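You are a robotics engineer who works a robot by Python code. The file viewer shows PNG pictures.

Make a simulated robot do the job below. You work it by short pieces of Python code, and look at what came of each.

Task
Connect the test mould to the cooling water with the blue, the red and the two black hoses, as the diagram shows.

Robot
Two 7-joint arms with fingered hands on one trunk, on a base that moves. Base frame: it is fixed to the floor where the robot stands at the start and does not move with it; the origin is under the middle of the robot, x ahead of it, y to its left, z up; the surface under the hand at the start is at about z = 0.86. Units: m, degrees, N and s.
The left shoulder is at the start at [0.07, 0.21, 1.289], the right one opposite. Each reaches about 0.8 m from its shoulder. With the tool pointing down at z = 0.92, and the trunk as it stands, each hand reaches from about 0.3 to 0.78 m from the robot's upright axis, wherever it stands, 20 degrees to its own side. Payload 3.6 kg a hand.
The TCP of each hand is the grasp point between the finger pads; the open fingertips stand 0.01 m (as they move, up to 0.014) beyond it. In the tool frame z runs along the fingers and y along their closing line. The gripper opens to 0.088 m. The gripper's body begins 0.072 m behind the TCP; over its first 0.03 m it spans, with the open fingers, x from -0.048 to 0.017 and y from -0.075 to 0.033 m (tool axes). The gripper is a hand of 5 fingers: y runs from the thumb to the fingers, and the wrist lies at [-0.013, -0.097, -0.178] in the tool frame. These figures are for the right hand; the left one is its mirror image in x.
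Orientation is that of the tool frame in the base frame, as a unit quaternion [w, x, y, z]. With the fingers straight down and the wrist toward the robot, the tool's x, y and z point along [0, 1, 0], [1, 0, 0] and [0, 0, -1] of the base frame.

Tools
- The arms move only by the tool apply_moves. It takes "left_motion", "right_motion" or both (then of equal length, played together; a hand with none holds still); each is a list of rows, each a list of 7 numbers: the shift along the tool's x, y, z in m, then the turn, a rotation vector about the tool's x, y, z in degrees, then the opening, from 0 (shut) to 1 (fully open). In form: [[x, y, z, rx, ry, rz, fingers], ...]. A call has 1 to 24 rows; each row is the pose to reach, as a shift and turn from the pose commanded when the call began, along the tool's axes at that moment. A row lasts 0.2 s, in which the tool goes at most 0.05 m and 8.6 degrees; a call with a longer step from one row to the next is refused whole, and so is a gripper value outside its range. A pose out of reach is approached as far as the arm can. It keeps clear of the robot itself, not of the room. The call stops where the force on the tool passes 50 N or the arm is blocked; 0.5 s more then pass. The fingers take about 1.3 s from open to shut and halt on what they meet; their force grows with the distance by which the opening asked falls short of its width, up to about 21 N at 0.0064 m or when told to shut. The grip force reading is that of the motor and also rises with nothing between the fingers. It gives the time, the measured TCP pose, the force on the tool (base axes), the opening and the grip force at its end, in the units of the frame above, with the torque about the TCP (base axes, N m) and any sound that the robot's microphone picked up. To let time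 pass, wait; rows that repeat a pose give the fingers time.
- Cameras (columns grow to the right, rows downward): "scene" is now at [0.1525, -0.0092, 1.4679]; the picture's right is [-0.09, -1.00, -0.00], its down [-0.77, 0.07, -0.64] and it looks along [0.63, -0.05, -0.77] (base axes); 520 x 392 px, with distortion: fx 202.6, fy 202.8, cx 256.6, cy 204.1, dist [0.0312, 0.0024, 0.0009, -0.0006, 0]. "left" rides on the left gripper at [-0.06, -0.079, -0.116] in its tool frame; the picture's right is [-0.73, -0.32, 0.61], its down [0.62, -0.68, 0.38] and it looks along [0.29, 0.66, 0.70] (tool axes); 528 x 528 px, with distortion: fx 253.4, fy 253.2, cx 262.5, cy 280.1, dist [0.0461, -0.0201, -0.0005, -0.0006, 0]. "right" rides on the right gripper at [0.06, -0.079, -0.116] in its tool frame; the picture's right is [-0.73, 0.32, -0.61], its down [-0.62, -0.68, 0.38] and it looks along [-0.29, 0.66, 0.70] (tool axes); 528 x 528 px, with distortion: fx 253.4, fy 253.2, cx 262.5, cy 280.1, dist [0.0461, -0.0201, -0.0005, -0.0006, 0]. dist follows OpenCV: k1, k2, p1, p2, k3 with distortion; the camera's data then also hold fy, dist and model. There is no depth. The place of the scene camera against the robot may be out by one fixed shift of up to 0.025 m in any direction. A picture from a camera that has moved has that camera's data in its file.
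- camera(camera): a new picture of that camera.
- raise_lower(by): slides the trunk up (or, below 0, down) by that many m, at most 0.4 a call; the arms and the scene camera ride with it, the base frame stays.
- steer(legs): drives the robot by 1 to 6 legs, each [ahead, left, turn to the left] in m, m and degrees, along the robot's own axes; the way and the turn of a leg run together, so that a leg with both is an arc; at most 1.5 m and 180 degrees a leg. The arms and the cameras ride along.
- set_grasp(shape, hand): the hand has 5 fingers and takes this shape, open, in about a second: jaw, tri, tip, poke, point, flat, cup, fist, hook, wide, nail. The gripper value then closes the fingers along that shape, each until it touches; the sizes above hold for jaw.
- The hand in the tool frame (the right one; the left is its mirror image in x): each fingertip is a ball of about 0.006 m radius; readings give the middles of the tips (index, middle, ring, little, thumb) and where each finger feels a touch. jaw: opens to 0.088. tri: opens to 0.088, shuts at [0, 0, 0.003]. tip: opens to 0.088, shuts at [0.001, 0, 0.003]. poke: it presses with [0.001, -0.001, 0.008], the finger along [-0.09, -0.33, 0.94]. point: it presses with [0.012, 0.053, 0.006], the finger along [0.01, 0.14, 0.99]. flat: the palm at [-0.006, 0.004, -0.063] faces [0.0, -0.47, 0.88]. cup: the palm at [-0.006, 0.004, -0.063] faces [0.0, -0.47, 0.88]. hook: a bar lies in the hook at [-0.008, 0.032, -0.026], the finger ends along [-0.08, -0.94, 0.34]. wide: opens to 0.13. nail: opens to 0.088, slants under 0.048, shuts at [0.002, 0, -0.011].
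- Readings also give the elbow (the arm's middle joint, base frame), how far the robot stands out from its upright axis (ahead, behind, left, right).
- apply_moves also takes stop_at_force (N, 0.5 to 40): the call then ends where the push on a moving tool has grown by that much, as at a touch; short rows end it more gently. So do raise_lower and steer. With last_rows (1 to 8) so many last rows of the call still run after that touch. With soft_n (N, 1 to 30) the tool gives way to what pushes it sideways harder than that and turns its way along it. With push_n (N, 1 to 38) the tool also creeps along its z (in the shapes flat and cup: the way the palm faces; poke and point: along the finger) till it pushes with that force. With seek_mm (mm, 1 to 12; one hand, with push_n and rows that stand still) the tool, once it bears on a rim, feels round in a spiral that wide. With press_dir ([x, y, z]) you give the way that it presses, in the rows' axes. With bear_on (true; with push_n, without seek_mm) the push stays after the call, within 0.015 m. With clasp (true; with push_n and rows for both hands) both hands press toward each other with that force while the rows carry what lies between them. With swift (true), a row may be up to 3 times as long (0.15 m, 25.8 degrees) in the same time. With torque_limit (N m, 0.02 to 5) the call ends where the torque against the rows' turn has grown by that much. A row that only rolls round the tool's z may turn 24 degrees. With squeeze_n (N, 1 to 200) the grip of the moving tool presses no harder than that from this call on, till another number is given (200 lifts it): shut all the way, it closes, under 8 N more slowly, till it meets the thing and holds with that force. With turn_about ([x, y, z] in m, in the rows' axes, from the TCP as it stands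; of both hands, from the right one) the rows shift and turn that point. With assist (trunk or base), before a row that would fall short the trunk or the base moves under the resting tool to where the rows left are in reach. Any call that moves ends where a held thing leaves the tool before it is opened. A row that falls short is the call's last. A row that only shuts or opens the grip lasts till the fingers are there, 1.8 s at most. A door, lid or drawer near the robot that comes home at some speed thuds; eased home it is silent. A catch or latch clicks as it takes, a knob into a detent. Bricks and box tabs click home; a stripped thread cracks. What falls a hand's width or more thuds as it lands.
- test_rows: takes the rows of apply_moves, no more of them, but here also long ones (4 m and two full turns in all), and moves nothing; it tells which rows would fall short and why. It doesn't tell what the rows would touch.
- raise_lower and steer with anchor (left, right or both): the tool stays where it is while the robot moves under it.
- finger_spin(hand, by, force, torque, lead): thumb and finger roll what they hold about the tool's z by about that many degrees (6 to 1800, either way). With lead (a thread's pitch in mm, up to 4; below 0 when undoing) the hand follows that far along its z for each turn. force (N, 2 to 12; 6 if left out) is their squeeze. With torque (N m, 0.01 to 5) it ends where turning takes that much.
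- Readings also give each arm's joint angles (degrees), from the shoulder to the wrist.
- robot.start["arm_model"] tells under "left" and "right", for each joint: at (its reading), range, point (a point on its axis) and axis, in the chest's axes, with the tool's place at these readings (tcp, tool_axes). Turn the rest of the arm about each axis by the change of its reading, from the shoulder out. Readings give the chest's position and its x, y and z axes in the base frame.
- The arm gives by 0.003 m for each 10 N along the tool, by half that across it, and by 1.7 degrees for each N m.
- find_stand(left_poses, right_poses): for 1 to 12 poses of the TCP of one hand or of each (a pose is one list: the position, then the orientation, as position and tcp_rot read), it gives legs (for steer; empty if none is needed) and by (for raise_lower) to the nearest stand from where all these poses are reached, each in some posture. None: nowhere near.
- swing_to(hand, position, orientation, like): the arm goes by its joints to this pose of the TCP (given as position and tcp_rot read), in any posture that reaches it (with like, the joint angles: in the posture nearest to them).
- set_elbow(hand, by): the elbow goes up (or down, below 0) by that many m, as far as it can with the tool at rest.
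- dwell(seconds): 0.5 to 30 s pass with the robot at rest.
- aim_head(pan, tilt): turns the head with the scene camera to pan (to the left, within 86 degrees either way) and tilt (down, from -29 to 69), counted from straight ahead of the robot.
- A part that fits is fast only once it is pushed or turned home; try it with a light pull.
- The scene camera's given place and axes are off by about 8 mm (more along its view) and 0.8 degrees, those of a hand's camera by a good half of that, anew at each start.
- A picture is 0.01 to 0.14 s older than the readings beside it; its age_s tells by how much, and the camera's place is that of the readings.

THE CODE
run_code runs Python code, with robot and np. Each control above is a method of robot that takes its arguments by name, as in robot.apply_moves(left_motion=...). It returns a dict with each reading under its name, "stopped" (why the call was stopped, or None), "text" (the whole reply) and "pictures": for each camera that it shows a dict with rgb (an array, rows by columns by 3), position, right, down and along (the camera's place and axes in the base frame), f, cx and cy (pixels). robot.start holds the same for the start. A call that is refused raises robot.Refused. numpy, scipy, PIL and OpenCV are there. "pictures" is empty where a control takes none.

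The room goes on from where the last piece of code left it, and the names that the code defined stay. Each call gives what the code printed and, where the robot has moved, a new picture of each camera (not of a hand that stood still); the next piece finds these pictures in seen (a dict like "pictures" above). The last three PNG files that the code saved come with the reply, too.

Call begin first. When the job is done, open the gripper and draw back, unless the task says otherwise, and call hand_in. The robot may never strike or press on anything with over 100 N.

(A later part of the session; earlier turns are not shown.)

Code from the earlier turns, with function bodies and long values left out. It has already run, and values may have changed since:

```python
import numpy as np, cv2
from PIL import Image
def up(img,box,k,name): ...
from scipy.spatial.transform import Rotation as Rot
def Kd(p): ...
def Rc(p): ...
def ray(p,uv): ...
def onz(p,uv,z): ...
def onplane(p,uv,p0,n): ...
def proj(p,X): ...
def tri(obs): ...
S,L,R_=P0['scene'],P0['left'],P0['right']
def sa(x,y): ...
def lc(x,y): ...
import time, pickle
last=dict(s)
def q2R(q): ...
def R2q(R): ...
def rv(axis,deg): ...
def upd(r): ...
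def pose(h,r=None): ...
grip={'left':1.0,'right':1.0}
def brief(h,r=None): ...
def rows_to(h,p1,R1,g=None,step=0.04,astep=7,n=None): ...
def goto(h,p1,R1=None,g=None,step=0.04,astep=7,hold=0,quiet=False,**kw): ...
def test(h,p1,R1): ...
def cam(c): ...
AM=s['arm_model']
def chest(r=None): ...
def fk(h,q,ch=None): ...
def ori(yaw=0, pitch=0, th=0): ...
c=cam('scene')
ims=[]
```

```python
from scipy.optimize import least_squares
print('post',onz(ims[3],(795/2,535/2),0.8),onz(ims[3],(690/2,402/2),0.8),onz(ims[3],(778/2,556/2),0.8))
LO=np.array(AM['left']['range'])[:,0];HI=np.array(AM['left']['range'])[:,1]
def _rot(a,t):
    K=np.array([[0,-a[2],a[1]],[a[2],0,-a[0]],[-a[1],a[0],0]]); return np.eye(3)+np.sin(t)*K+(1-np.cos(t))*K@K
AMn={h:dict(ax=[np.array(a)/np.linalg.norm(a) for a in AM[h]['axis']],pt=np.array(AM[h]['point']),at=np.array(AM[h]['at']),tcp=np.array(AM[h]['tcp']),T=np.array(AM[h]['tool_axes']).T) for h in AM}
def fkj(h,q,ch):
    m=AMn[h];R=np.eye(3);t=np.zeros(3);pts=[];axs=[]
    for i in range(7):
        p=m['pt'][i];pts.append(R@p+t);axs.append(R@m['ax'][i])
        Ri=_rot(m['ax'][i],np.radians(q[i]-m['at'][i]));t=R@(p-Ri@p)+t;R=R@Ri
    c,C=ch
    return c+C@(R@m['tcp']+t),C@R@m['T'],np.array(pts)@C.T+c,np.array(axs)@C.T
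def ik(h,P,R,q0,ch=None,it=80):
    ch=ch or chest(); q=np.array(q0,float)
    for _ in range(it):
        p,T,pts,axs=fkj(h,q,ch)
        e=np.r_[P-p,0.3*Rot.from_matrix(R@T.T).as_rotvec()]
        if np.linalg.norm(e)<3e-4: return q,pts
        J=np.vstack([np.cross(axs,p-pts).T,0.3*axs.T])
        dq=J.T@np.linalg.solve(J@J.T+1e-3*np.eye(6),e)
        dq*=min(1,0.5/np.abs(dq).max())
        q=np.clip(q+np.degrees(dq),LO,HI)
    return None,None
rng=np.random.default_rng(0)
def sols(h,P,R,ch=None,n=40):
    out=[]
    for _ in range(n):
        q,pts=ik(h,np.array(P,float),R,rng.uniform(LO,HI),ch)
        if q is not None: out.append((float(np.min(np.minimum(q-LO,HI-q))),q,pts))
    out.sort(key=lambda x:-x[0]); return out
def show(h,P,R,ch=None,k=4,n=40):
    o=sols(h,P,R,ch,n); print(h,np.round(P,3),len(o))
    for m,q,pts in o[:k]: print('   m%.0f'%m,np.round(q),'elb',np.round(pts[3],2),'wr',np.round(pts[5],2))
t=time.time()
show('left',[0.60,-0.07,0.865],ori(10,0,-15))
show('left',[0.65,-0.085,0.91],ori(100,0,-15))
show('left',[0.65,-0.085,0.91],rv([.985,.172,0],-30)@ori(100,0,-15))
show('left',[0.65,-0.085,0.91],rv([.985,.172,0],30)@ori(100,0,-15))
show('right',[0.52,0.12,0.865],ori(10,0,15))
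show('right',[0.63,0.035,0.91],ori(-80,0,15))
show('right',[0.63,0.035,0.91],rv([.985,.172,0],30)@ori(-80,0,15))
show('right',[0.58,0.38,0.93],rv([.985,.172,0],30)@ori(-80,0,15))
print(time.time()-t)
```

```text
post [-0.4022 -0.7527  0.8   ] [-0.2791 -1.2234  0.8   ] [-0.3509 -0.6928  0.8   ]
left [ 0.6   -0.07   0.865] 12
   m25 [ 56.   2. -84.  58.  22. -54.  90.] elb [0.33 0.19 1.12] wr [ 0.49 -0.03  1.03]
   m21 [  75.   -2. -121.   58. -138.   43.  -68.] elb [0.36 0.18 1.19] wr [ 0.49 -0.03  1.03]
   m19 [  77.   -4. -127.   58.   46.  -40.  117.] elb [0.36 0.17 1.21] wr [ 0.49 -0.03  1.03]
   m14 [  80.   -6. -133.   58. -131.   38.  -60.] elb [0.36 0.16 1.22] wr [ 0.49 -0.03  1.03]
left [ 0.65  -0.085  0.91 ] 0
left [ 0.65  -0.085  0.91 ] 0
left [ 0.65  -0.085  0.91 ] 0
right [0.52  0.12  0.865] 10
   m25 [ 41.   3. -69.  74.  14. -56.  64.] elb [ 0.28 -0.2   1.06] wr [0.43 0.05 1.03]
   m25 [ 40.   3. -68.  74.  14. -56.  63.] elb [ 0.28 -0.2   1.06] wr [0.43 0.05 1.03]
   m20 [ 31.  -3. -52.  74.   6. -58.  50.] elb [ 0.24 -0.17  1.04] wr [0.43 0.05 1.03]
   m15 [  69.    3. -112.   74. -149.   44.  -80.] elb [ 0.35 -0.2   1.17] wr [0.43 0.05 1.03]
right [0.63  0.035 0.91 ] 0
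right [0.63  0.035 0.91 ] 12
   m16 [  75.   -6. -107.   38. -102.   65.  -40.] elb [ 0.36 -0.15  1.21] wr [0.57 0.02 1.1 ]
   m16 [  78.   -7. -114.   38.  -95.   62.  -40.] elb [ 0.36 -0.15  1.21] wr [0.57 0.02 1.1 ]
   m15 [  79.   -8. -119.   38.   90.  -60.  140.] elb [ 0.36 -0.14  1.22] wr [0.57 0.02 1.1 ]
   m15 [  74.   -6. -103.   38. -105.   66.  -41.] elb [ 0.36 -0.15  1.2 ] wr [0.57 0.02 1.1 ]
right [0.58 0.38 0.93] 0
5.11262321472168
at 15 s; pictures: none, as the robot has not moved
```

```python
upd(robot.aim_head(pan=10,tilt=50))
r=upd(robot.steer(legs=[[0,-0.16,0]])); print(r['text'])
show('left',[0.47,0.08,1.08],ori(0,15),k=6)
show('right',[0.50,-0.30,1.06],ori(20,15),k=6)
```

```text
t: 18.5
left_position: [0.497, -0.0395, 1.2603]
left_tcp_rot: [-0.001, 0.708, 0.707, 0.003]
left_force: [0.2, 1.2, 0.4]
left_ft_torque: [0.01, 0.01, -0.02]
left_grip_width: 0.0878
left_grip_force: 0.0
left_shape: jaw
left_fingertips: [[-0.0057, 0.0491, 0.0021], [0.0095, 0.0496, 0.0032], [0.0233, 0.0505, -0.0002], [0.0365, 0.0481, -0.016], [-0.0003, -0.0506, 0.0009]]
left_joint angles: [135.2, 40.4, -114.6, 116.0, 86.9, -70.1, 74.7]
left_elbow: [0.2553, 0.2309, 1.4608]
right_position: [0.4994, -0.2988, 1.0582]
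right_tcp_rot: [0.075, 0.569, 0.812, 0.108]
right_force: [-0.2, 0.7, -0.2]
right_ft_torque: [0.0, 0.02, 0.01]
right_grip_width: 0.0881
right_grip_force: 0.0
right_shape: jaw
right_fingertips: [[0.0056, 0.0482, 0.0021], [-0.0089, 0.0495, 0.0025], [-0.0232, 0.0498, -0.0008], [-0.0361, 0.0472, -0.0164], [-0.0004, -0.0503, 0.0014]]
right_joint angles: [-62.7, 133.1, 39.8, 129.0, 17.7, -44.2, 102.7]
right_elbow: [0.28, -0.5803, 1.3708]
trunk travel left (down, up): [-0.826, 0.114]
robot x, y, heading: [-0.0003, -0.1588, -0.2]
stands out: [0.561, 0.267, 0.458, 0.499]
chest position: [0.0035, -0.1604, 1.2893]
chest axes: [[1.0, -0.001, -0.0027], [0.0011, 1.0, 0.0016], [0.0027, -0.0016, 1.0]]
head pan, tilt: [10.0, 50.0]
stops so far: 1
left [0.47 0.08 1.08] 20
   m6 [-59. 112.  40. 138.  24. -58.  95.] elb [0.2  0.33 1.34] wr [0.33 0.09 1.23]
   m6 [-46. 122.  24. 138.  21. -54. 108.] elb [0.21 0.3  1.39] wr [0.33 0.09 1.23]
   m6 [ 43.  72. -53. 138.  27. -70.  68.] elb [0.17 0.33 1.21] wr [0.33 0.09 1.23]
   m6 [ 111.   71. -128.  138.   26.  -61.   89.] elb [0.19 0.33 1.32] wr [0.33 0.09 1.23]
   m6 [-57. 113.  39. 138.  24. -58.  96.] elb [0.2  0.33 1.34] wr [0.33 0.09 1.23]
   m6 [-39. 134.  12. 138.  15. -50. 124.] elb [0.23 0.27 1.44] wr [0.33 0.09 1.23]
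right [ 0.5  -0.3   1.06] 23
   m16 [ 108.   53. -128.  128.   23.  -46.   90.] elb [ 0.27 -0.6   1.33] wr [ 0.37 -0.36  1.21]
   m16 [ 101.   56. -120.  128.   25.  -48.   84.] elb [ 0.26 -0.61  1.31] wr [ 0.37 -0.36  1.21]
   m16 [ 103.   55. -123.  128.   24.  -48.   85.] elb [ 0.26 -0.61  1.32] wr [ 0.37 -0.36  1.21]
   m16 [ 44.  54. -54. 128.  30. -65.  48.] elb [ 0.22 -0.6   1.16] wr [ 0.37 -0.36  1.21]
   m16 [  94.   58. -112.  128.   26.  -50.   79.] elb [ 0.26 -0.62  1.29] wr [ 0.37 -0.36  1.21]
   m16 [ 51.  56. -63. 128.  30. -62.  53.] elb [ 0.23 -0.61  1.18] wr [ 0.37 -0.36  1.21]
at 18 s; pictures: scene, right, left
```

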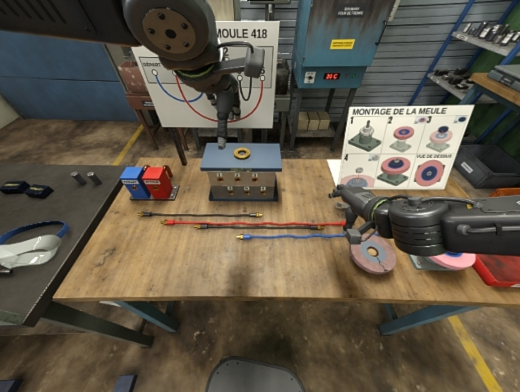

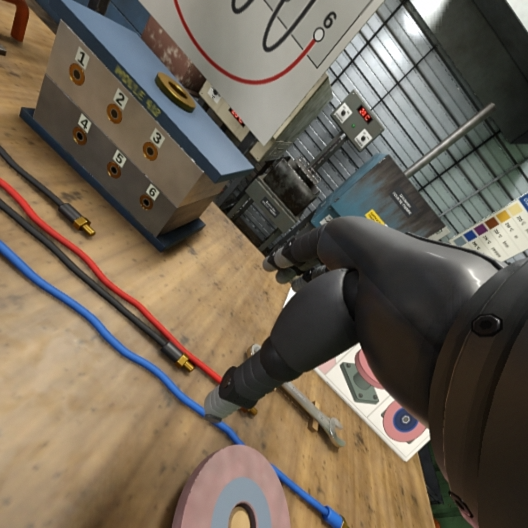

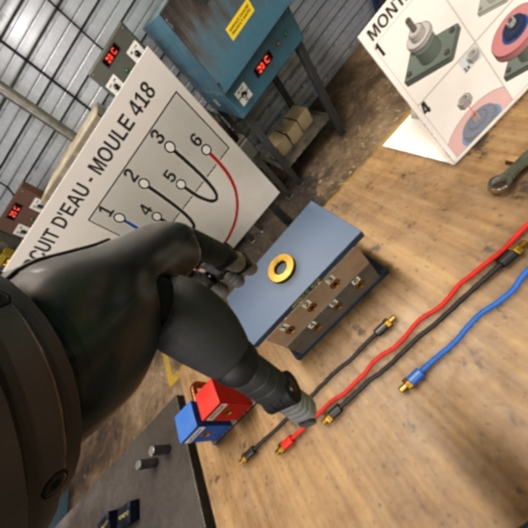

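```python
def jpath(h,q1,q0=None,n=8):
    q0=np.array(last[h+'_joint angles']) if q0 is None else np.array(q0)
    for a in np.linspace(0,1,n):
        p,T,pts,_=fkj(h,q0+a*(np.array(q1)-q0),chest()); print('  tcp',np.round(p,2),'elb',np.round(pts[3],2),'wr',np.round(pts[5],2))
qL,_=ik('left',np.array([0.52,0.05,1.12]),ori(0,20),[50,55,-60,125,27,-65,55]); print(qL); jpath('left',qL)
qR,_=ik('right',np.array([0.52,-0.36,1.13]),ori(10,20),[50,55,-60,125,27,-65,55]); print(qR); jpath('right',qR)
```

```text
[ 51.7681  60.6363 -54.2257 131.3001  26.536  -75.7247  64.5273]
  tcp [ 0.49 -0.04  1.26] elb [0.26 0.23 1.46] wr [ 0.4  -0.03  1.44]
  tcp [ 0.5  -0.05  1.23] elb [0.28 0.24 1.42] wr [ 0.4  -0.03  1.41]
  tcp [ 0.5  -0.06  1.21] elb [0.29 0.25 1.37] wr [ 0.4  -0.02  1.38]
  tcp [ 0.51 -0.05  1.19] elb [0.29 0.26 1.33] wr [ 0.4  -0.01  1.35]
  tcp [ 0.51 -0.04  1.17] elb [0.28 0.27 1.29] wr [0.4  0.01 1.32]
  tcp [ 0.52 -0.02  1.15] elb [0.27 0.29 1.25] wr [0.39 0.02 1.3 ]
  tcp [0.52 0.01 1.13] elb [0.24 0.3  1.22] wr [0.38 0.04 1.28]
  tcp [0.52 0.05 1.12] elb [0.22 0.31 1.2 ] wr [0.37 0.06 1.25]
[ 53.6905  63.4222 -53.9996 130.2212  34.4798 -65.9586  55.987 ]
  tcp [ 0.5  -0.3   1.06] elb [ 0.28 -0.58  1.37] wr [ 0.37 -0.36  1.21]
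  tcp [ 0.52 -0.41  1.1 ] elb [ 0.22 -0.62  1.39] wr [ 0.37 -0.43  1.24]
  tcp [ 0.51 -0.5   1.13] elb [ 0.16 -0.65  1.39] wr [ 0.36 -0.48  1.26]
  tcp [ 0.5  -0.55  1.13] elb [ 0.11 -0.67  1.35] wr [ 0.34 -0.51  1.26]
  tcp [ 0.49 -0.55  1.12] elb [ 0.1  -0.68  1.3 ] wr [ 0.34 -0.52  1.25]
  tcp [ 0.5  -0.51  1.11] elb [ 0.11 -0.67  1.25] wr [ 0.34 -0.5   1.24]
  tcp [ 0.51 -0.44  1.11] elb [ 0.15 -0.66  1.22] wr [ 0.36 -0.46  1.25]
  tcp [ 0.52 -0.36  1.13] elb [ 0.21 -0.63  1.21] wr [ 0.37 -0.4   1.26]
at 18 s; pictures: none, as the robot has not moved
```

```python
def swing(h,p,R,like):
    r=upd(robot.swing_to(hand=h,position=[float(x) for x in p],orientation=R2q(R),like=[float(x) for x in like])); brief(h); print(' elbow',r[h+'_elbow']); return r
swing('left',[0.52,0.05,1.12],ori(0,20),qL)
swing('right',[0.52,-0.36,1.13],ori(10,20),qR)
print(last['text'])
```

```text
left p [0.5211 0.0496 1.121 ] F [0.1, 0.5, -0.2] T [-0.01, 0.03, 0.01] w 0.0878 gf 0.0 q [50.1, 59.6, -51.9, 131.7, 26.4, -77.1, 63.3] stop None
 elbow [0.2163, 0.3056, 1.1909]
right p [ 0.5193 -0.36    1.1297] F [0.2, -0.6, -0.2] T [-0.01, 0.01, -0.01] w 0.0881 gf 0.0 q [50.7, 63.2, -50.8, 130.7, 34.4, -66.5, 54.9] stop None
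 elbow [0.205, -0.6313, 1.2027]
t: 25.3
left_position: [0.5193, 0.0495, 1.1203]
left_tcp_rot: [0.121, 0.697, 0.696, 0.124]
left_force: [-0.4, 0.6, -0.1]
left_ft_torque: [0.0, -0.01, 0.05]
left_grip_width: 0.0878
left_grip_force: 0.0
left_shape: jaw
left_fingertips: [[-0.0057, 0.0491, 0.0021], [0.0095, 0.0496, 0.0032], [0.0233, 0.0505, -0.0002], [0.0365, 0.0481, -0.016], [-0.0003, -0.0506, 0.0009]]
left_joint angles: [50.0, 59.6, -52.2, 131.8, 26.1, -77.0, 63.5]
left_elbow: [0.2154, 0.3048, 1.192]
right_position: [0.5193, -0.36, 1.1297]
right_tcp_rot: [0.111, 0.633, 0.754, 0.132]
right_force: [0.2, -0.6, -0.2]
right_ft_torque: [-0.01, 0.01, -0.01]
right_grip_width: 0.0881
right_grip_force: 0.0
right_shape: jaw
right_fingertips: [[0.0056, 0.0482, 0.0021], [-0.0089, 0.0495, 0.0025], [-0.0232, 0.0498, -0.0008], [-0.0361, 0.0472, -0.0164], [-0.0004, -0.0503, 0.0014]]
right_joint angles: [50.7, 63.2, -50.8, 130.7, 34.4, -66.5, 54.9]
right_elbow: [0.205, -0.6313, 1.2027]
trunk travel left (down, up): [-0.826, 0.114]
robot x, y, heading: [-0.0003, -0.1587, -0.1]
stands out: [0.579, 0.267, 0.535, 0.547]
chest position: [0.0024, -0.1589, 1.289]
chest axes: [[1.0, -0.0008, -0.0023], [0.0008, 1.0, 0.0001], [0.0023, -0.0001, 1.0]]
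head pan, tilt: [10.0, 50.0]
stops so far: 1
at 25 s; pictures: scene, right, left
```

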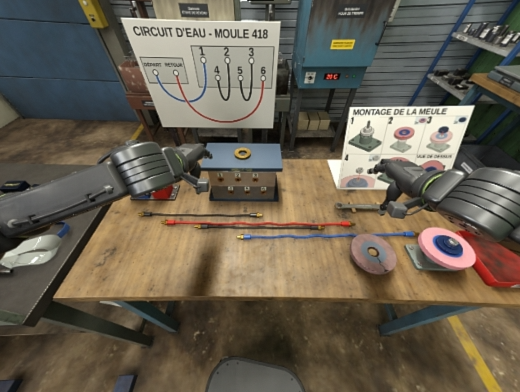

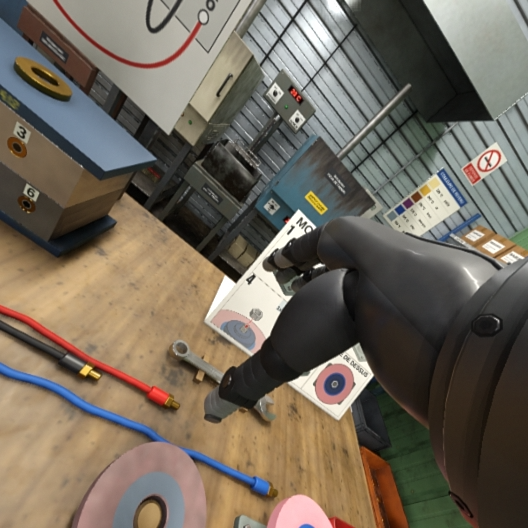

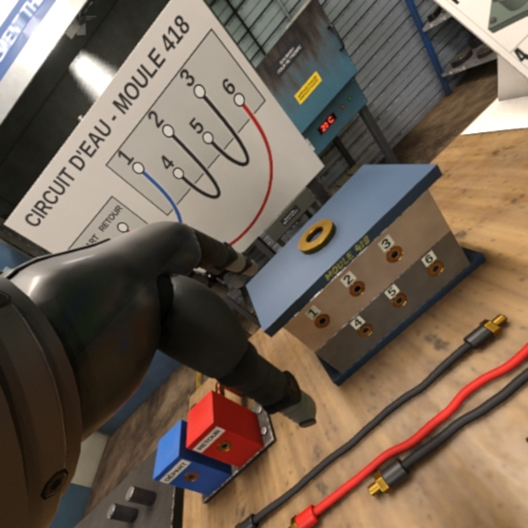

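```python
def setg(h,g,n=1,**kw):
    grip[h]=g
    return upd(robot.apply_moves(**{h+'_motion':[[0,0,0,0,0,0,g]]*n},**kw))
goto('right',[0.46,-0.22,1.13],ori(30,20))
upd(robot.aim_head(pan=-5,tilt=45))
tiles=[]
for sh in ['jaw','tri','tip','nail']:
    upd(robot.set_grasp(shape=sh,hand='right'))
    row=[]
    for g in [0.4,0.17]:
        r=setg('right',g); print(sh,g,r['right_grip_width'],r['right_fingertips'])
        row.append(cam('right')['rgb'][180:440,170:430])
    c=cam('scene'); u=proj(c,pose('right')[0]).astype(int)
    row.append(cv2.resize(c['rgb'][u[1]-45:u[1]+55,u[0]-35:u[0]+65],(260,260),interpolation=cv2.INTER_CUBIC))
    tiles.append(np.vstack(row))
Image.fromarray(np.hstack(tiles)).resize((1560,1170),Image.LANCZOS).save('a.png')
```

```text
right p [ 0.4626 -0.2184  1.1296] F [0.6, -0.2, -0.2] T [0.02, -0.03, 0.03] w 0.0881 gf 0.1 q [54.1, 46.6, -57.8, 137.5, 32.4, -72.2, 50.6] stop None
  !! err 0.0031 0.4 None
jaw 0.4 0.0351 [[0.0053, 0.0223, 0.0033], [-0.0088, 0.0234, 0.0025], [-0.0229, 0.0241, 0.0006], [-0.0365, 0.0258, -0.0107], [-0.0001, -0.0237, 0.0023]]
jaw 0.17 0.0143 [[0.0049, 0.0134, 0.0035], [-0.0089, 0.0144, 0.0024], [-0.023, 0.0141, 0.0006], [-0.0359, 0.0158, -0.0109], [-0.001, -0.014, 0.0035]]
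tri 0.4 0.034 [[0.0071, 0.0233, 0.003], [-0.007, 0.0224, 0.0034], [-0.0212, -0.0061, -0.0461], [-0.0307, -0.0067, -0.052], [-0.0003, -0.0229, 0.0022]]
tri 0.17 0.0152 [[0.0063, 0.0106, 0.0021], [-0.0069, 0.0108, 0.0018], [-0.0207, -0.0067, -0.0463], [-0.0288, -0.0073, -0.0532], [0.0, -0.0089, 0.0015]]
tip 0.4 0.0347 [[0.0004, 0.0224, 0.0033], [-0.0066, -0.0045, -0.04], [-0.021, -0.0056, -0.0456], [-0.0311, -0.0071, -0.052], [-0.0001, -0.0237, 0.0022]]
tip 0.17 0.0146 [[-0.0002, 0.013, 0.0027], [-0.0076, -0.003, -0.0388], [-0.021, -0.0056, -0.0456], [-0.03, -0.0068, -0.0524], [0.0005, -0.0139, 0.0023]]
nail 0.4 0.0353 [[-0.0003, 0.0231, -0.0113], [-0.0077, -0.0034, -0.0391], [-0.021, -0.0056, -0.0456], [-0.0316, -0.0066, -0.0521], [0.0008, -0.0243, -0.0106]]
nail 0.17 0.0146 [[0.002, 0.0108, -0.0111], [-0.0077, -0.0034, -0.0391], [-0.0213, -0.0056, -0.0475], [-0.0316, -0.0066, -0.0521], [0.0019, -0.013, -0.0122]]
at 44 s; pictures: scene, right, a.png
```

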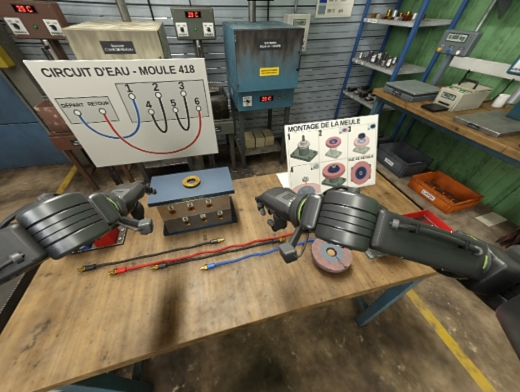

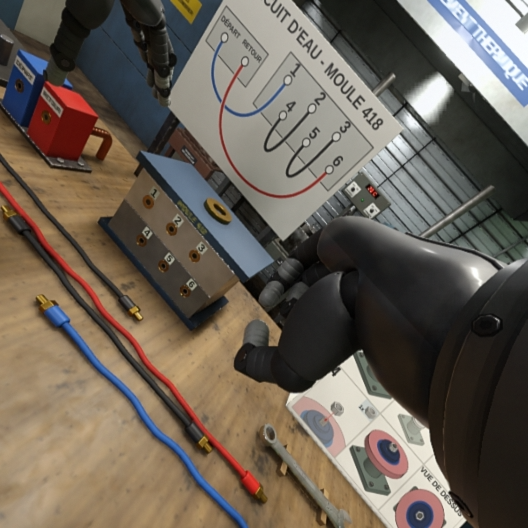

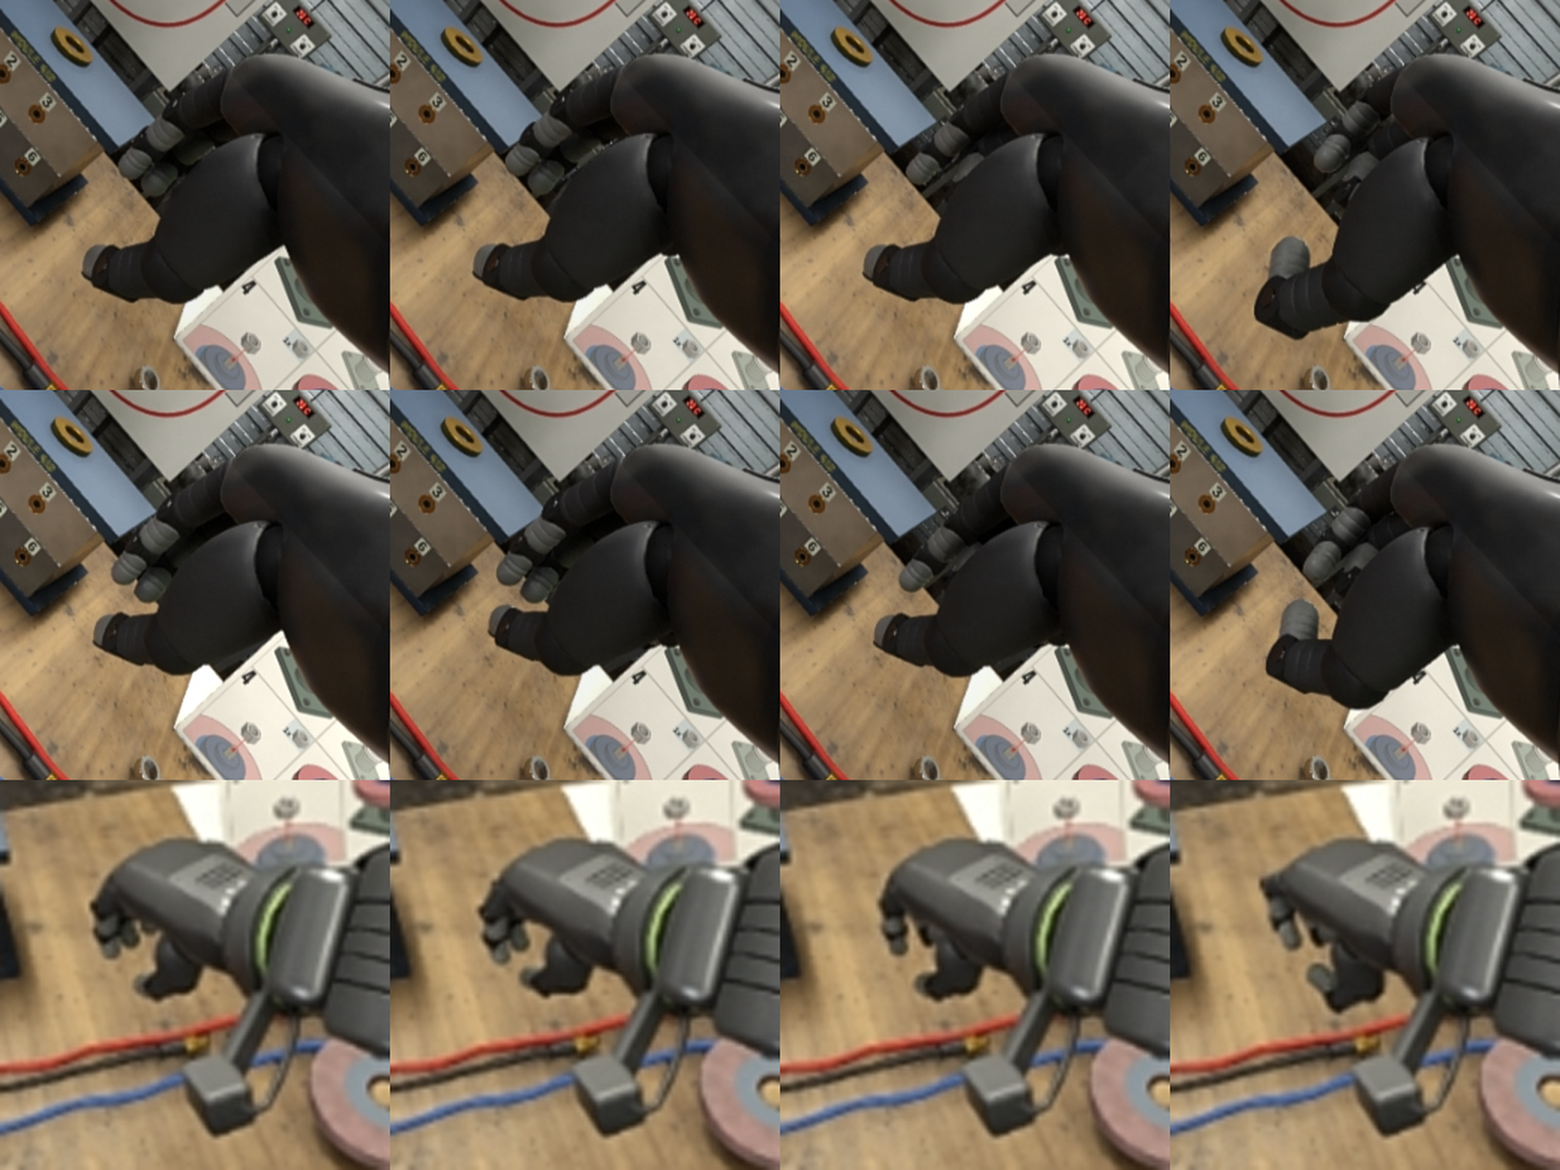

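```python
upd(robot.set_grasp(shape='tri',hand='right')); upd(robot.set_grasp(shape='tri',hand='left'))
setg('right',0.4); setg('left',0.4)
def track(h,wps,q0=None,ch=None,verbose=True):
    q=np.array(last[h+'_joint angles']) if q0 is None else np.array(q0,float)
    for p,R in wps:
        q2,pts=ik(h,np.array(p,float),R,q,ch)
        if q2 is None: print('  no ik',np.round(p,3)); return None
        q=q2
        if verbose: print('  ',np.round(q),'m%.0f'%np.min(np.minimum(q-LO,HI-q)),'elb',np.round(pts[3],2),'wr',np.round(pts[5],2))
    return q
track('right',[([0.46,-0.2,1.1],ori(60,20)),([0.44,-0.15,1.06],ori(90,20)),([0.42,-0.12,1.03],ori(125,15))])
test('right',[0.42,-0.12,1.03],ori(125,15))
```

```text
[ 60.  52. -66. 124.  66. -43.  10.] m20 elb [ 0.26 -0.59  1.2 ] wr [ 0.39 -0.34  1.23]
   [ 63.  41. -74. 107. 103. -45. -40.] m36 elb [ 0.3  -0.55  1.19] wr [ 0.45 -0.3   1.19]
   [ 66.  24. -77.  86. 117. -72. -73.] m9 elb [ 0.34 -0.46  1.18] wr [ 0.51 -0.23  1.18]
every row is in reach
right fingertips at the last pose, as now bent (base frame): [[0.398, -0.107, 1.033], [0.411, -0.098, 1.032], [0.445, -0.124, 1.074], [0.455, -0.121, 1.079], [0.43, -0.141, 1.022]]
at 50 s; pictures: scene, right, left
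```

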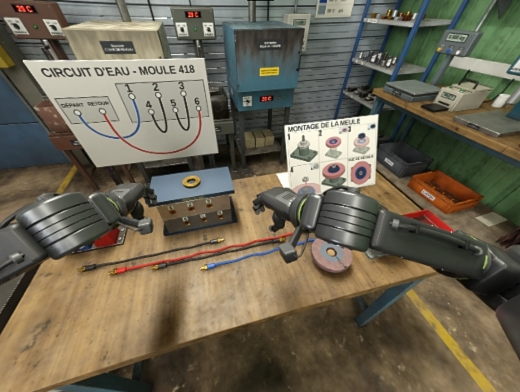

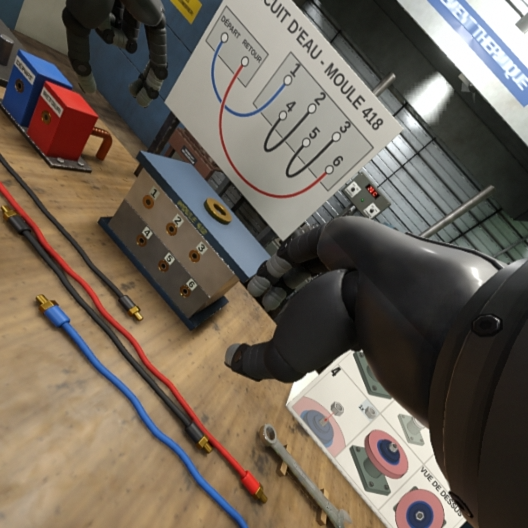

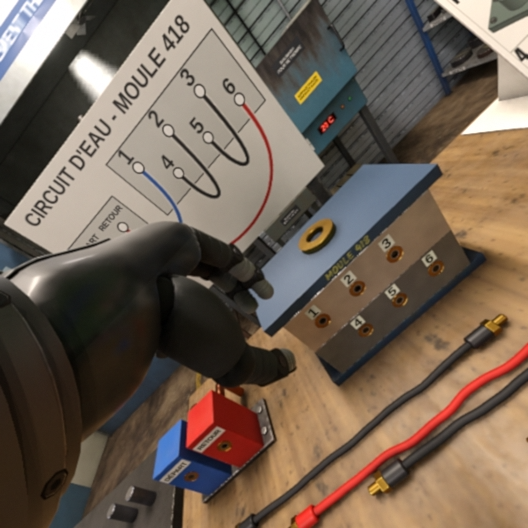

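```python
cal={'left':[],'right':[],'scene':[]}
def snap(h):
    upd(robot.dwell(seconds=0.6)); p=cam(h); cal[h].append(p); return p
snap('right')
for p,R in [([0.46,-0.2,1.1],ori(60,20)),([0.44,-0.15,1.06],ori(90,20)),([0.42,-0.12,1.03],ori(125,15))]:
    goto('right',p,R); a=snap('right')
Image.fromarray(a['rgb']).resize((1056,1056),Image.LANCZOS).save('a.png')
```

```text
right p [ 0.4574 -0.2013  1.1027] F [0.1, 0.2, 0.4] T [-0.01, 0.01, 0.02] w 0.035 gf 0.0 q [57.1, 51.7, -63.0, 125.5, 65.4, -45.2, 9.8] stop None
  !! err 0.004 0.5 None
right p [ 0.44   -0.1494  1.059 ] F [-0.1, 0.7, 0.3] T [0.03, 0.01, -0.01] w 0.035 gf 0.0 q [57.9, 40.1, -67.8, 108.4, 99.2, -48.3, -38.7] stop None
right p [ 0.4199 -0.1205  1.0295] F [1.1, -0.5, 0.7] T [-0.03, 0.0, 0.0] w 0.0349 gf 0.0 q [65.0, 23.6, -74.4, 87.3, 115.0, -73.2, -71.4] stop None
at 57 s; pictures: scene, right, a.png
```

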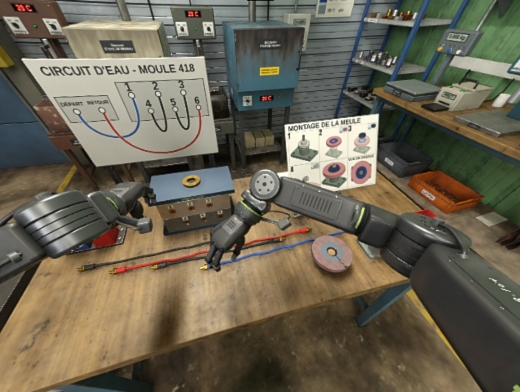

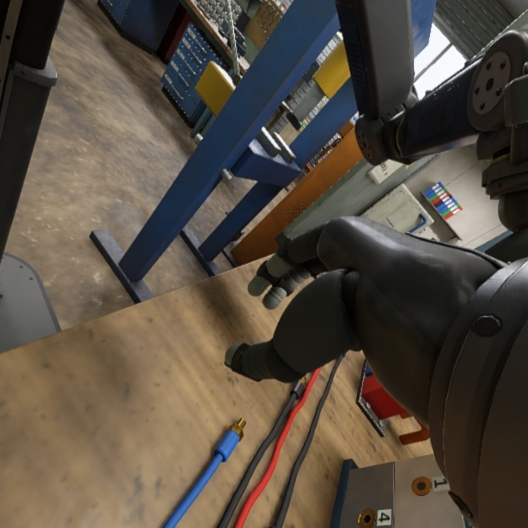

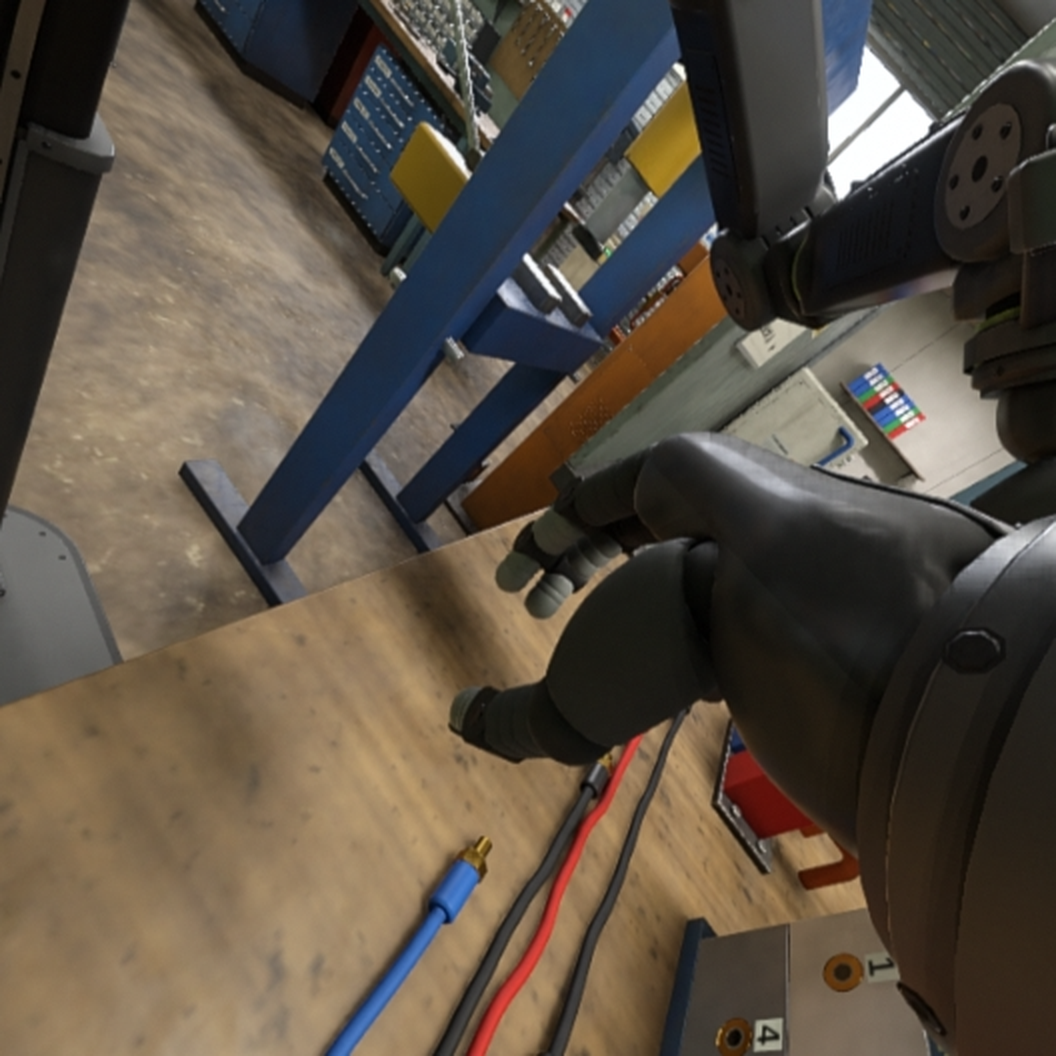

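```python
for uv in [(56,78),(3,255),(62,0)]: print('col',onplane(a,uv,[0,-0.16+0.06,0],[0,1,0]))
for uv in [(205,385),(222,361),(290,361),(305,385)]: print('base',onz(S,uv,0.2),onz(S,uv,0.3))
for uv in [(187,355),(135,345),(378,295),(420,275)]: print('feet',onz(S,uv,0.03))
goto('right',[0.44,-0.15,1.06],ori(90,20))
for p,R in [([0.50,-0.12,1.0],ori(55,20)),([0.53,-0.12,0.98],ori(30,25)),([0.50,-0.15,0.97],ori(15,0)),([0.55,-0.14,0.96],ori(40,45)),([0.47,-0.16,0.97],ori(35,10,-20)),([0.52,-0.14,1.0],ori(15,15,25))]:
    track('right',[(p,R)])
```

```text
col [ 0.0515 -0.1     0.9411]
col [ 0.0432 -0.1     0.5887]
col [ 0.0133 -0.1     1.0045]
base [0.1426 0.2297 0.2   ] [0.1434 0.2108 0.3   ]
base [0.22   0.1547 0.2   ] [0.2147 0.1418 0.3   ]
base [ 0.191  -0.1766  0.2   ] [ 0.188  -0.1634  0.3   ]
base [ 0.1024 -0.2286  0.2   ] [ 0.1064 -0.2113  0.3   ]
feet [0.2742 0.373  0.03  ]
feet [0.351  0.6749 0.03  ]
feet [ 0.4878 -0.8466  0.03  ]
feet [ 0.5951 -1.1981  0.03  ]
right p [ 0.4405 -0.1504  1.0599] F [-0.6, 0.3, 0.1] T [0.0, -0.01, 0.0] w 0.0349 gf 0.1 q [62.0, 41.3, -72.4, 108.4, 102.3, -45.5, -39.6] stop None
   [ 55.  34. -76. 107.  41. -37.  24.] m37 elb [ 0.3  -0.52  1.14] wr [ 0.42 -0.25  1.13]
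   [ 33.  21. -57. 106.   4. -52.  40.] m29 elb [ 0.24 -0.46  1.05] wr [ 0.4  -0.21  1.1 ]
   [ 56.  23. -77. 105.  27. -78.  63.] m3 elb [ 0.32 -0.46  1.13] wr [ 0.41 -0.19  1.15]
   [ 13.  15. -33.  96.  40. -17. -20.] m38 elb [ 0.16 -0.43  1.  ] wr [ 0.41 -0.27  1.02]
   [ 47.  27. -78. 117.   6. -77.  41.] m4 elb [ 0.28 -0.48  1.1 ] wr [ 0.34 -0.2   1.12]
   [ 37.  28. -57. 110.  18. -56.  65.] m25 elb [ 0.25 -0.49  1.07] wr [ 0.4  -0.25  1.13]
at 59 s; pictures: scene, right
```

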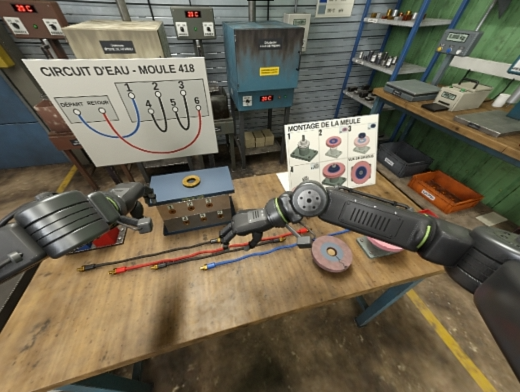

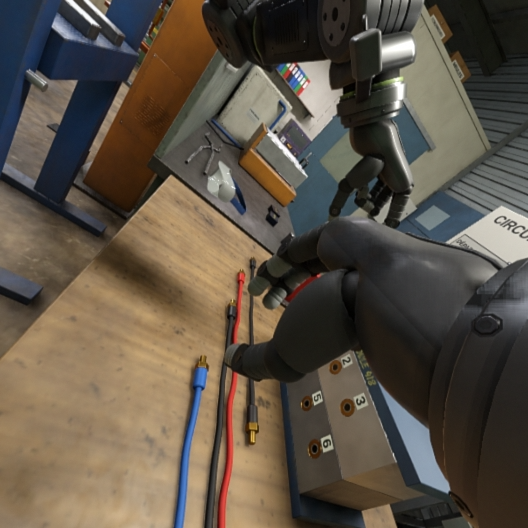

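```python
vs=[([0.50,-0.12,1.0],ori(55,20)),([0.53,-0.12,0.98],ori(30,25)),([0.55,-0.13,0.98],ori(40,40)),([0.52,-0.15,0.97],ori(30,12,-18)),([0.52,-0.14,1.0],ori(15,15,25)),([0.55,-0.10,0.95],ori(12,8,0)),([0.54,-0.03,0.96],ori(20,20,0))]
goto('left',[0.52,0.16,1.12],ori(0,20)); print(last['left_elbow'])
T=[]
for p,R in vs:
    r=goto('right',p,R)
    if r['stopped']: break
    T.append(snap('right')['rgb'])
T.append(np.zeros_like(T[0]))
Image.fromarray(np.vstack([np.hstack(T[:4]),np.hstack(T[4:8])])).save('a.png')
```

```text
left p [0.5202 0.161  1.1194] F [-0.5, 0.5, 0.0] T [0.01, 0.01, 0.02] w 0.0348 gf 0.1 q [43.1, 80.6, -46.9, 126.5, 36.8, -53.1, 58.4] stop None
[0.1347, 0.3499, 1.2528]
right p [ 0.5016 -0.1201  0.9986] F [0.5, 0.0, 0.2] T [-0.04, 0.0, -0.02] w 0.0349 gf 0.0 q [51.8, 33.2, -72.7, 106.8, 41.4, -38.6, 20.4] stop None
right p [ 0.5304 -0.1227  0.9805] F [0.5, 0.0, 0.4] T [0.0, 0.04, 0.0] w 0.0349 gf 0.1 q [35.1, 23.2, -60.9, 106.5, 3.1, -52.5, 44.5] stop None
right p [ 0.5501 -0.1291  0.9782] F [-0.7, -0.8, -0.3] T [-0.01, -0.01, 0.01] w 0.0349 gf 0.1 q [31.5, 27.9, -58.5, 99.7, -1.5, -22.2, 43.8] stop None
right p [ 0.5189 -0.1498  0.9696] F [0.0, -0.3, 1.1] T [0.01, -0.01, 0.0] w 0.0349 gf 0.0 q [42.4, 21.3, -68.1, 107.5, 4.1, -73.9, 36.1] stop None
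right p [ 0.5203 -0.1402  0.9999] F [-0.7, -0.3, -0.9] T [-0.03, 0.02, 0.01] w 0.0349 gf 0.0 q [30.6, 24.2, -49.1, 110.6, 17.9, -58.1, 56.9] stop None
right p [ 0.5497 -0.1015  0.9499] F [-0.7, -0.3, 1.1] T [0.04, 0.0, -0.04] w 0.0349 gf 0.0 q [41.7, 8.3, -61.2, 90.2, 5.9, -74.5, 52.1] stop None
right p [ 0.54   -0.0293  0.9611] F [-0.2, 0.3, 0.3] T [0.03, -0.02, 0.0] w 0.0349 gf 0.0 q [40.7, 3.4, -67.2, 88.3, -6.0, -63.9, 55.6] stop None
at 75 s; pictures: scene, right, left
```

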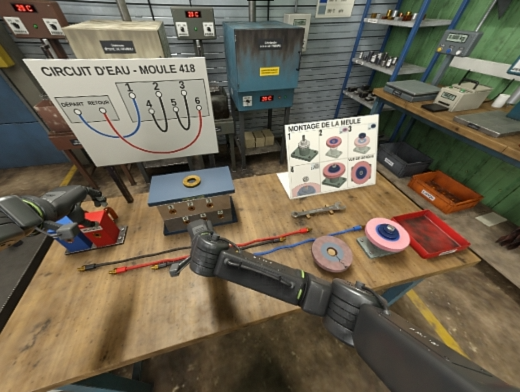

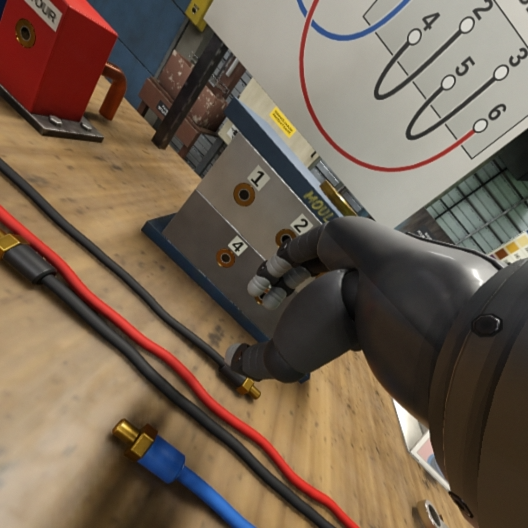

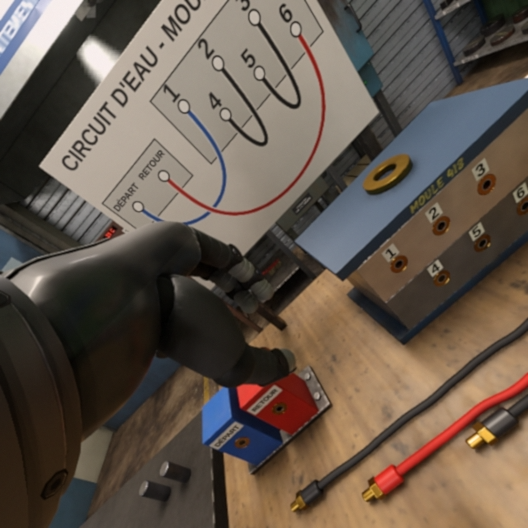

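View /workdir/runs/start0/a.png

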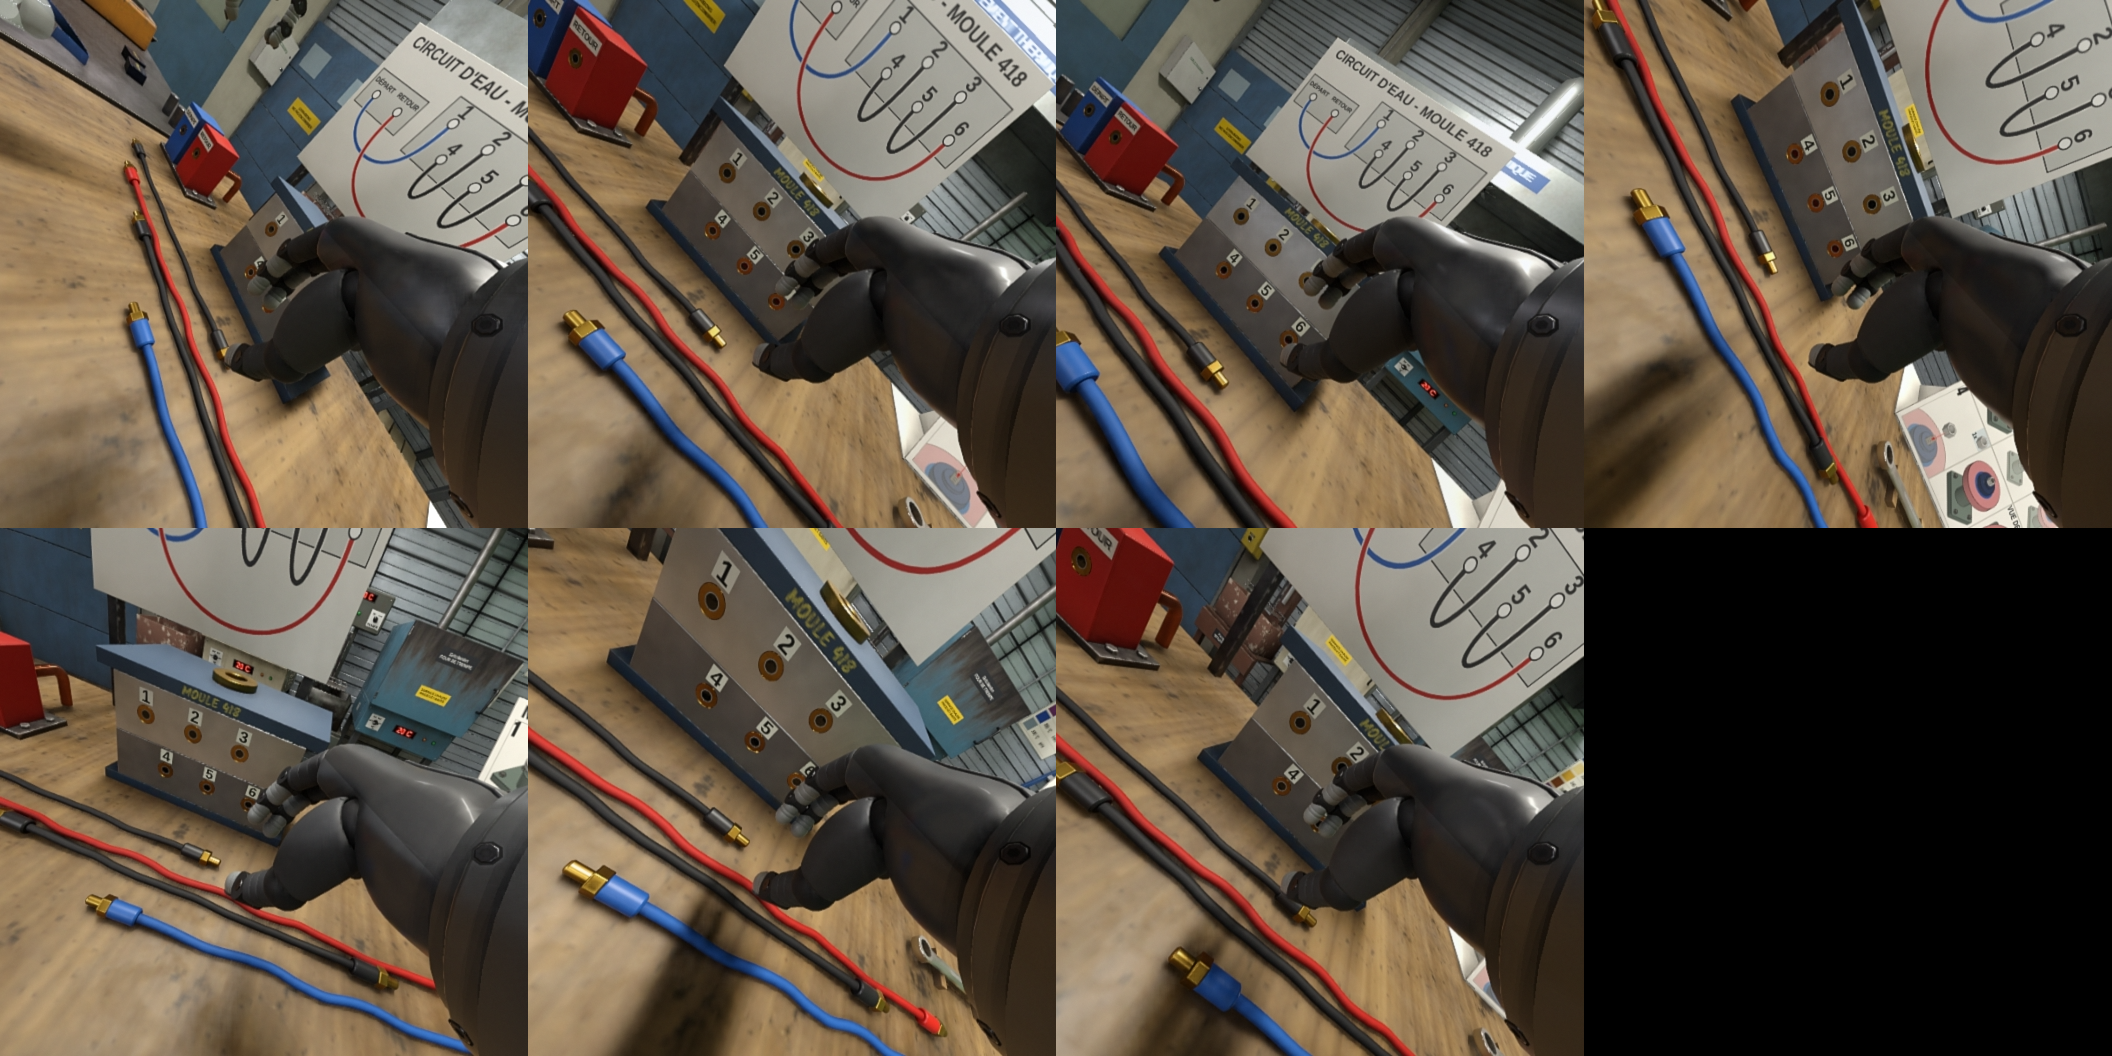

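```python
goto('right',[0.50,-0.15,1.03],ori(20,20)); goto('right',[0.50,-0.36,1.10],ori(10,20))
vs=[([0.52,0.12,1.02],ori(0,20)),([0.55,0.12,0.97],ori(0,12)),([0.55,0.13,0.98],ori(-20,35)),([0.53,0.14,0.98],ori(-10,12,18)),([0.54,0.12,1.0],ori(0,15,-25)),([0.57,0.05,0.96],ori(5,10)),([0.55,0.24,1.0],ori(35,25,0)),([0.52,0.30,0.99],ori(45,20,0))]
track('left',vs)
```

```text
right p [ 0.4981 -0.1499  1.0293] F [-0.1, 0.5, 0.3] T [0.03, -0.02, 0.01] w 0.0349 gf 0.1 q [38.9, 25.6, -60.7, 120.2, 4.9, -74.8, 51.6] stop None
right p [ 0.4996 -0.3587  1.1014] F [0.0, -0.3, -1.4] T [0.02, 0.0, -0.01] w 0.0349 gf 0.1 q [34.3, 60.6, -38.8, 134.2, 28.4, -67.8, 52.1] stop None
   [ 34.  69. -54. 123.  14. -53.  69.] m21 elb [0.16 0.33 1.19] wr [0.37 0.13 1.15]
   [ 39.  61. -57. 109.  23. -52.  59.] m29 elb [0.19 0.31 1.17] wr [0.42 0.13 1.12]
   [ 16.  65. -40. 104.  -8. -11.  71.] m40 elb [0.13 0.32 1.16] wr [0.38 0.2  1.07]
   [ 44.  66. -67. 115.  17. -55.  50.] m26 elb [0.18 0.32 1.19] wr [0.39 0.13 1.13]
   [ 37.  71. -58. 109.  35. -26.  71.] m35 elb [0.16 0.34 1.2 ] wr [0.4  0.19 1.13]
   [ 45.  47. -63. 105.  18. -65.  66.] m16 elb [0.24 0.26 1.14] wr [0.44 0.05 1.12]
   [ 35.  65. -55. 109.   2. -73.  90.] m8 elb [0.17 0.32 1.17] wr [0.41 0.16 1.12]
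   [ 33.  70. -53. 107.  10. -74.  94.] m7 elb [0.15 0.33 1.19] wr [0.4  0.2  1.12]
at 79 s; pictures: scene, right
```

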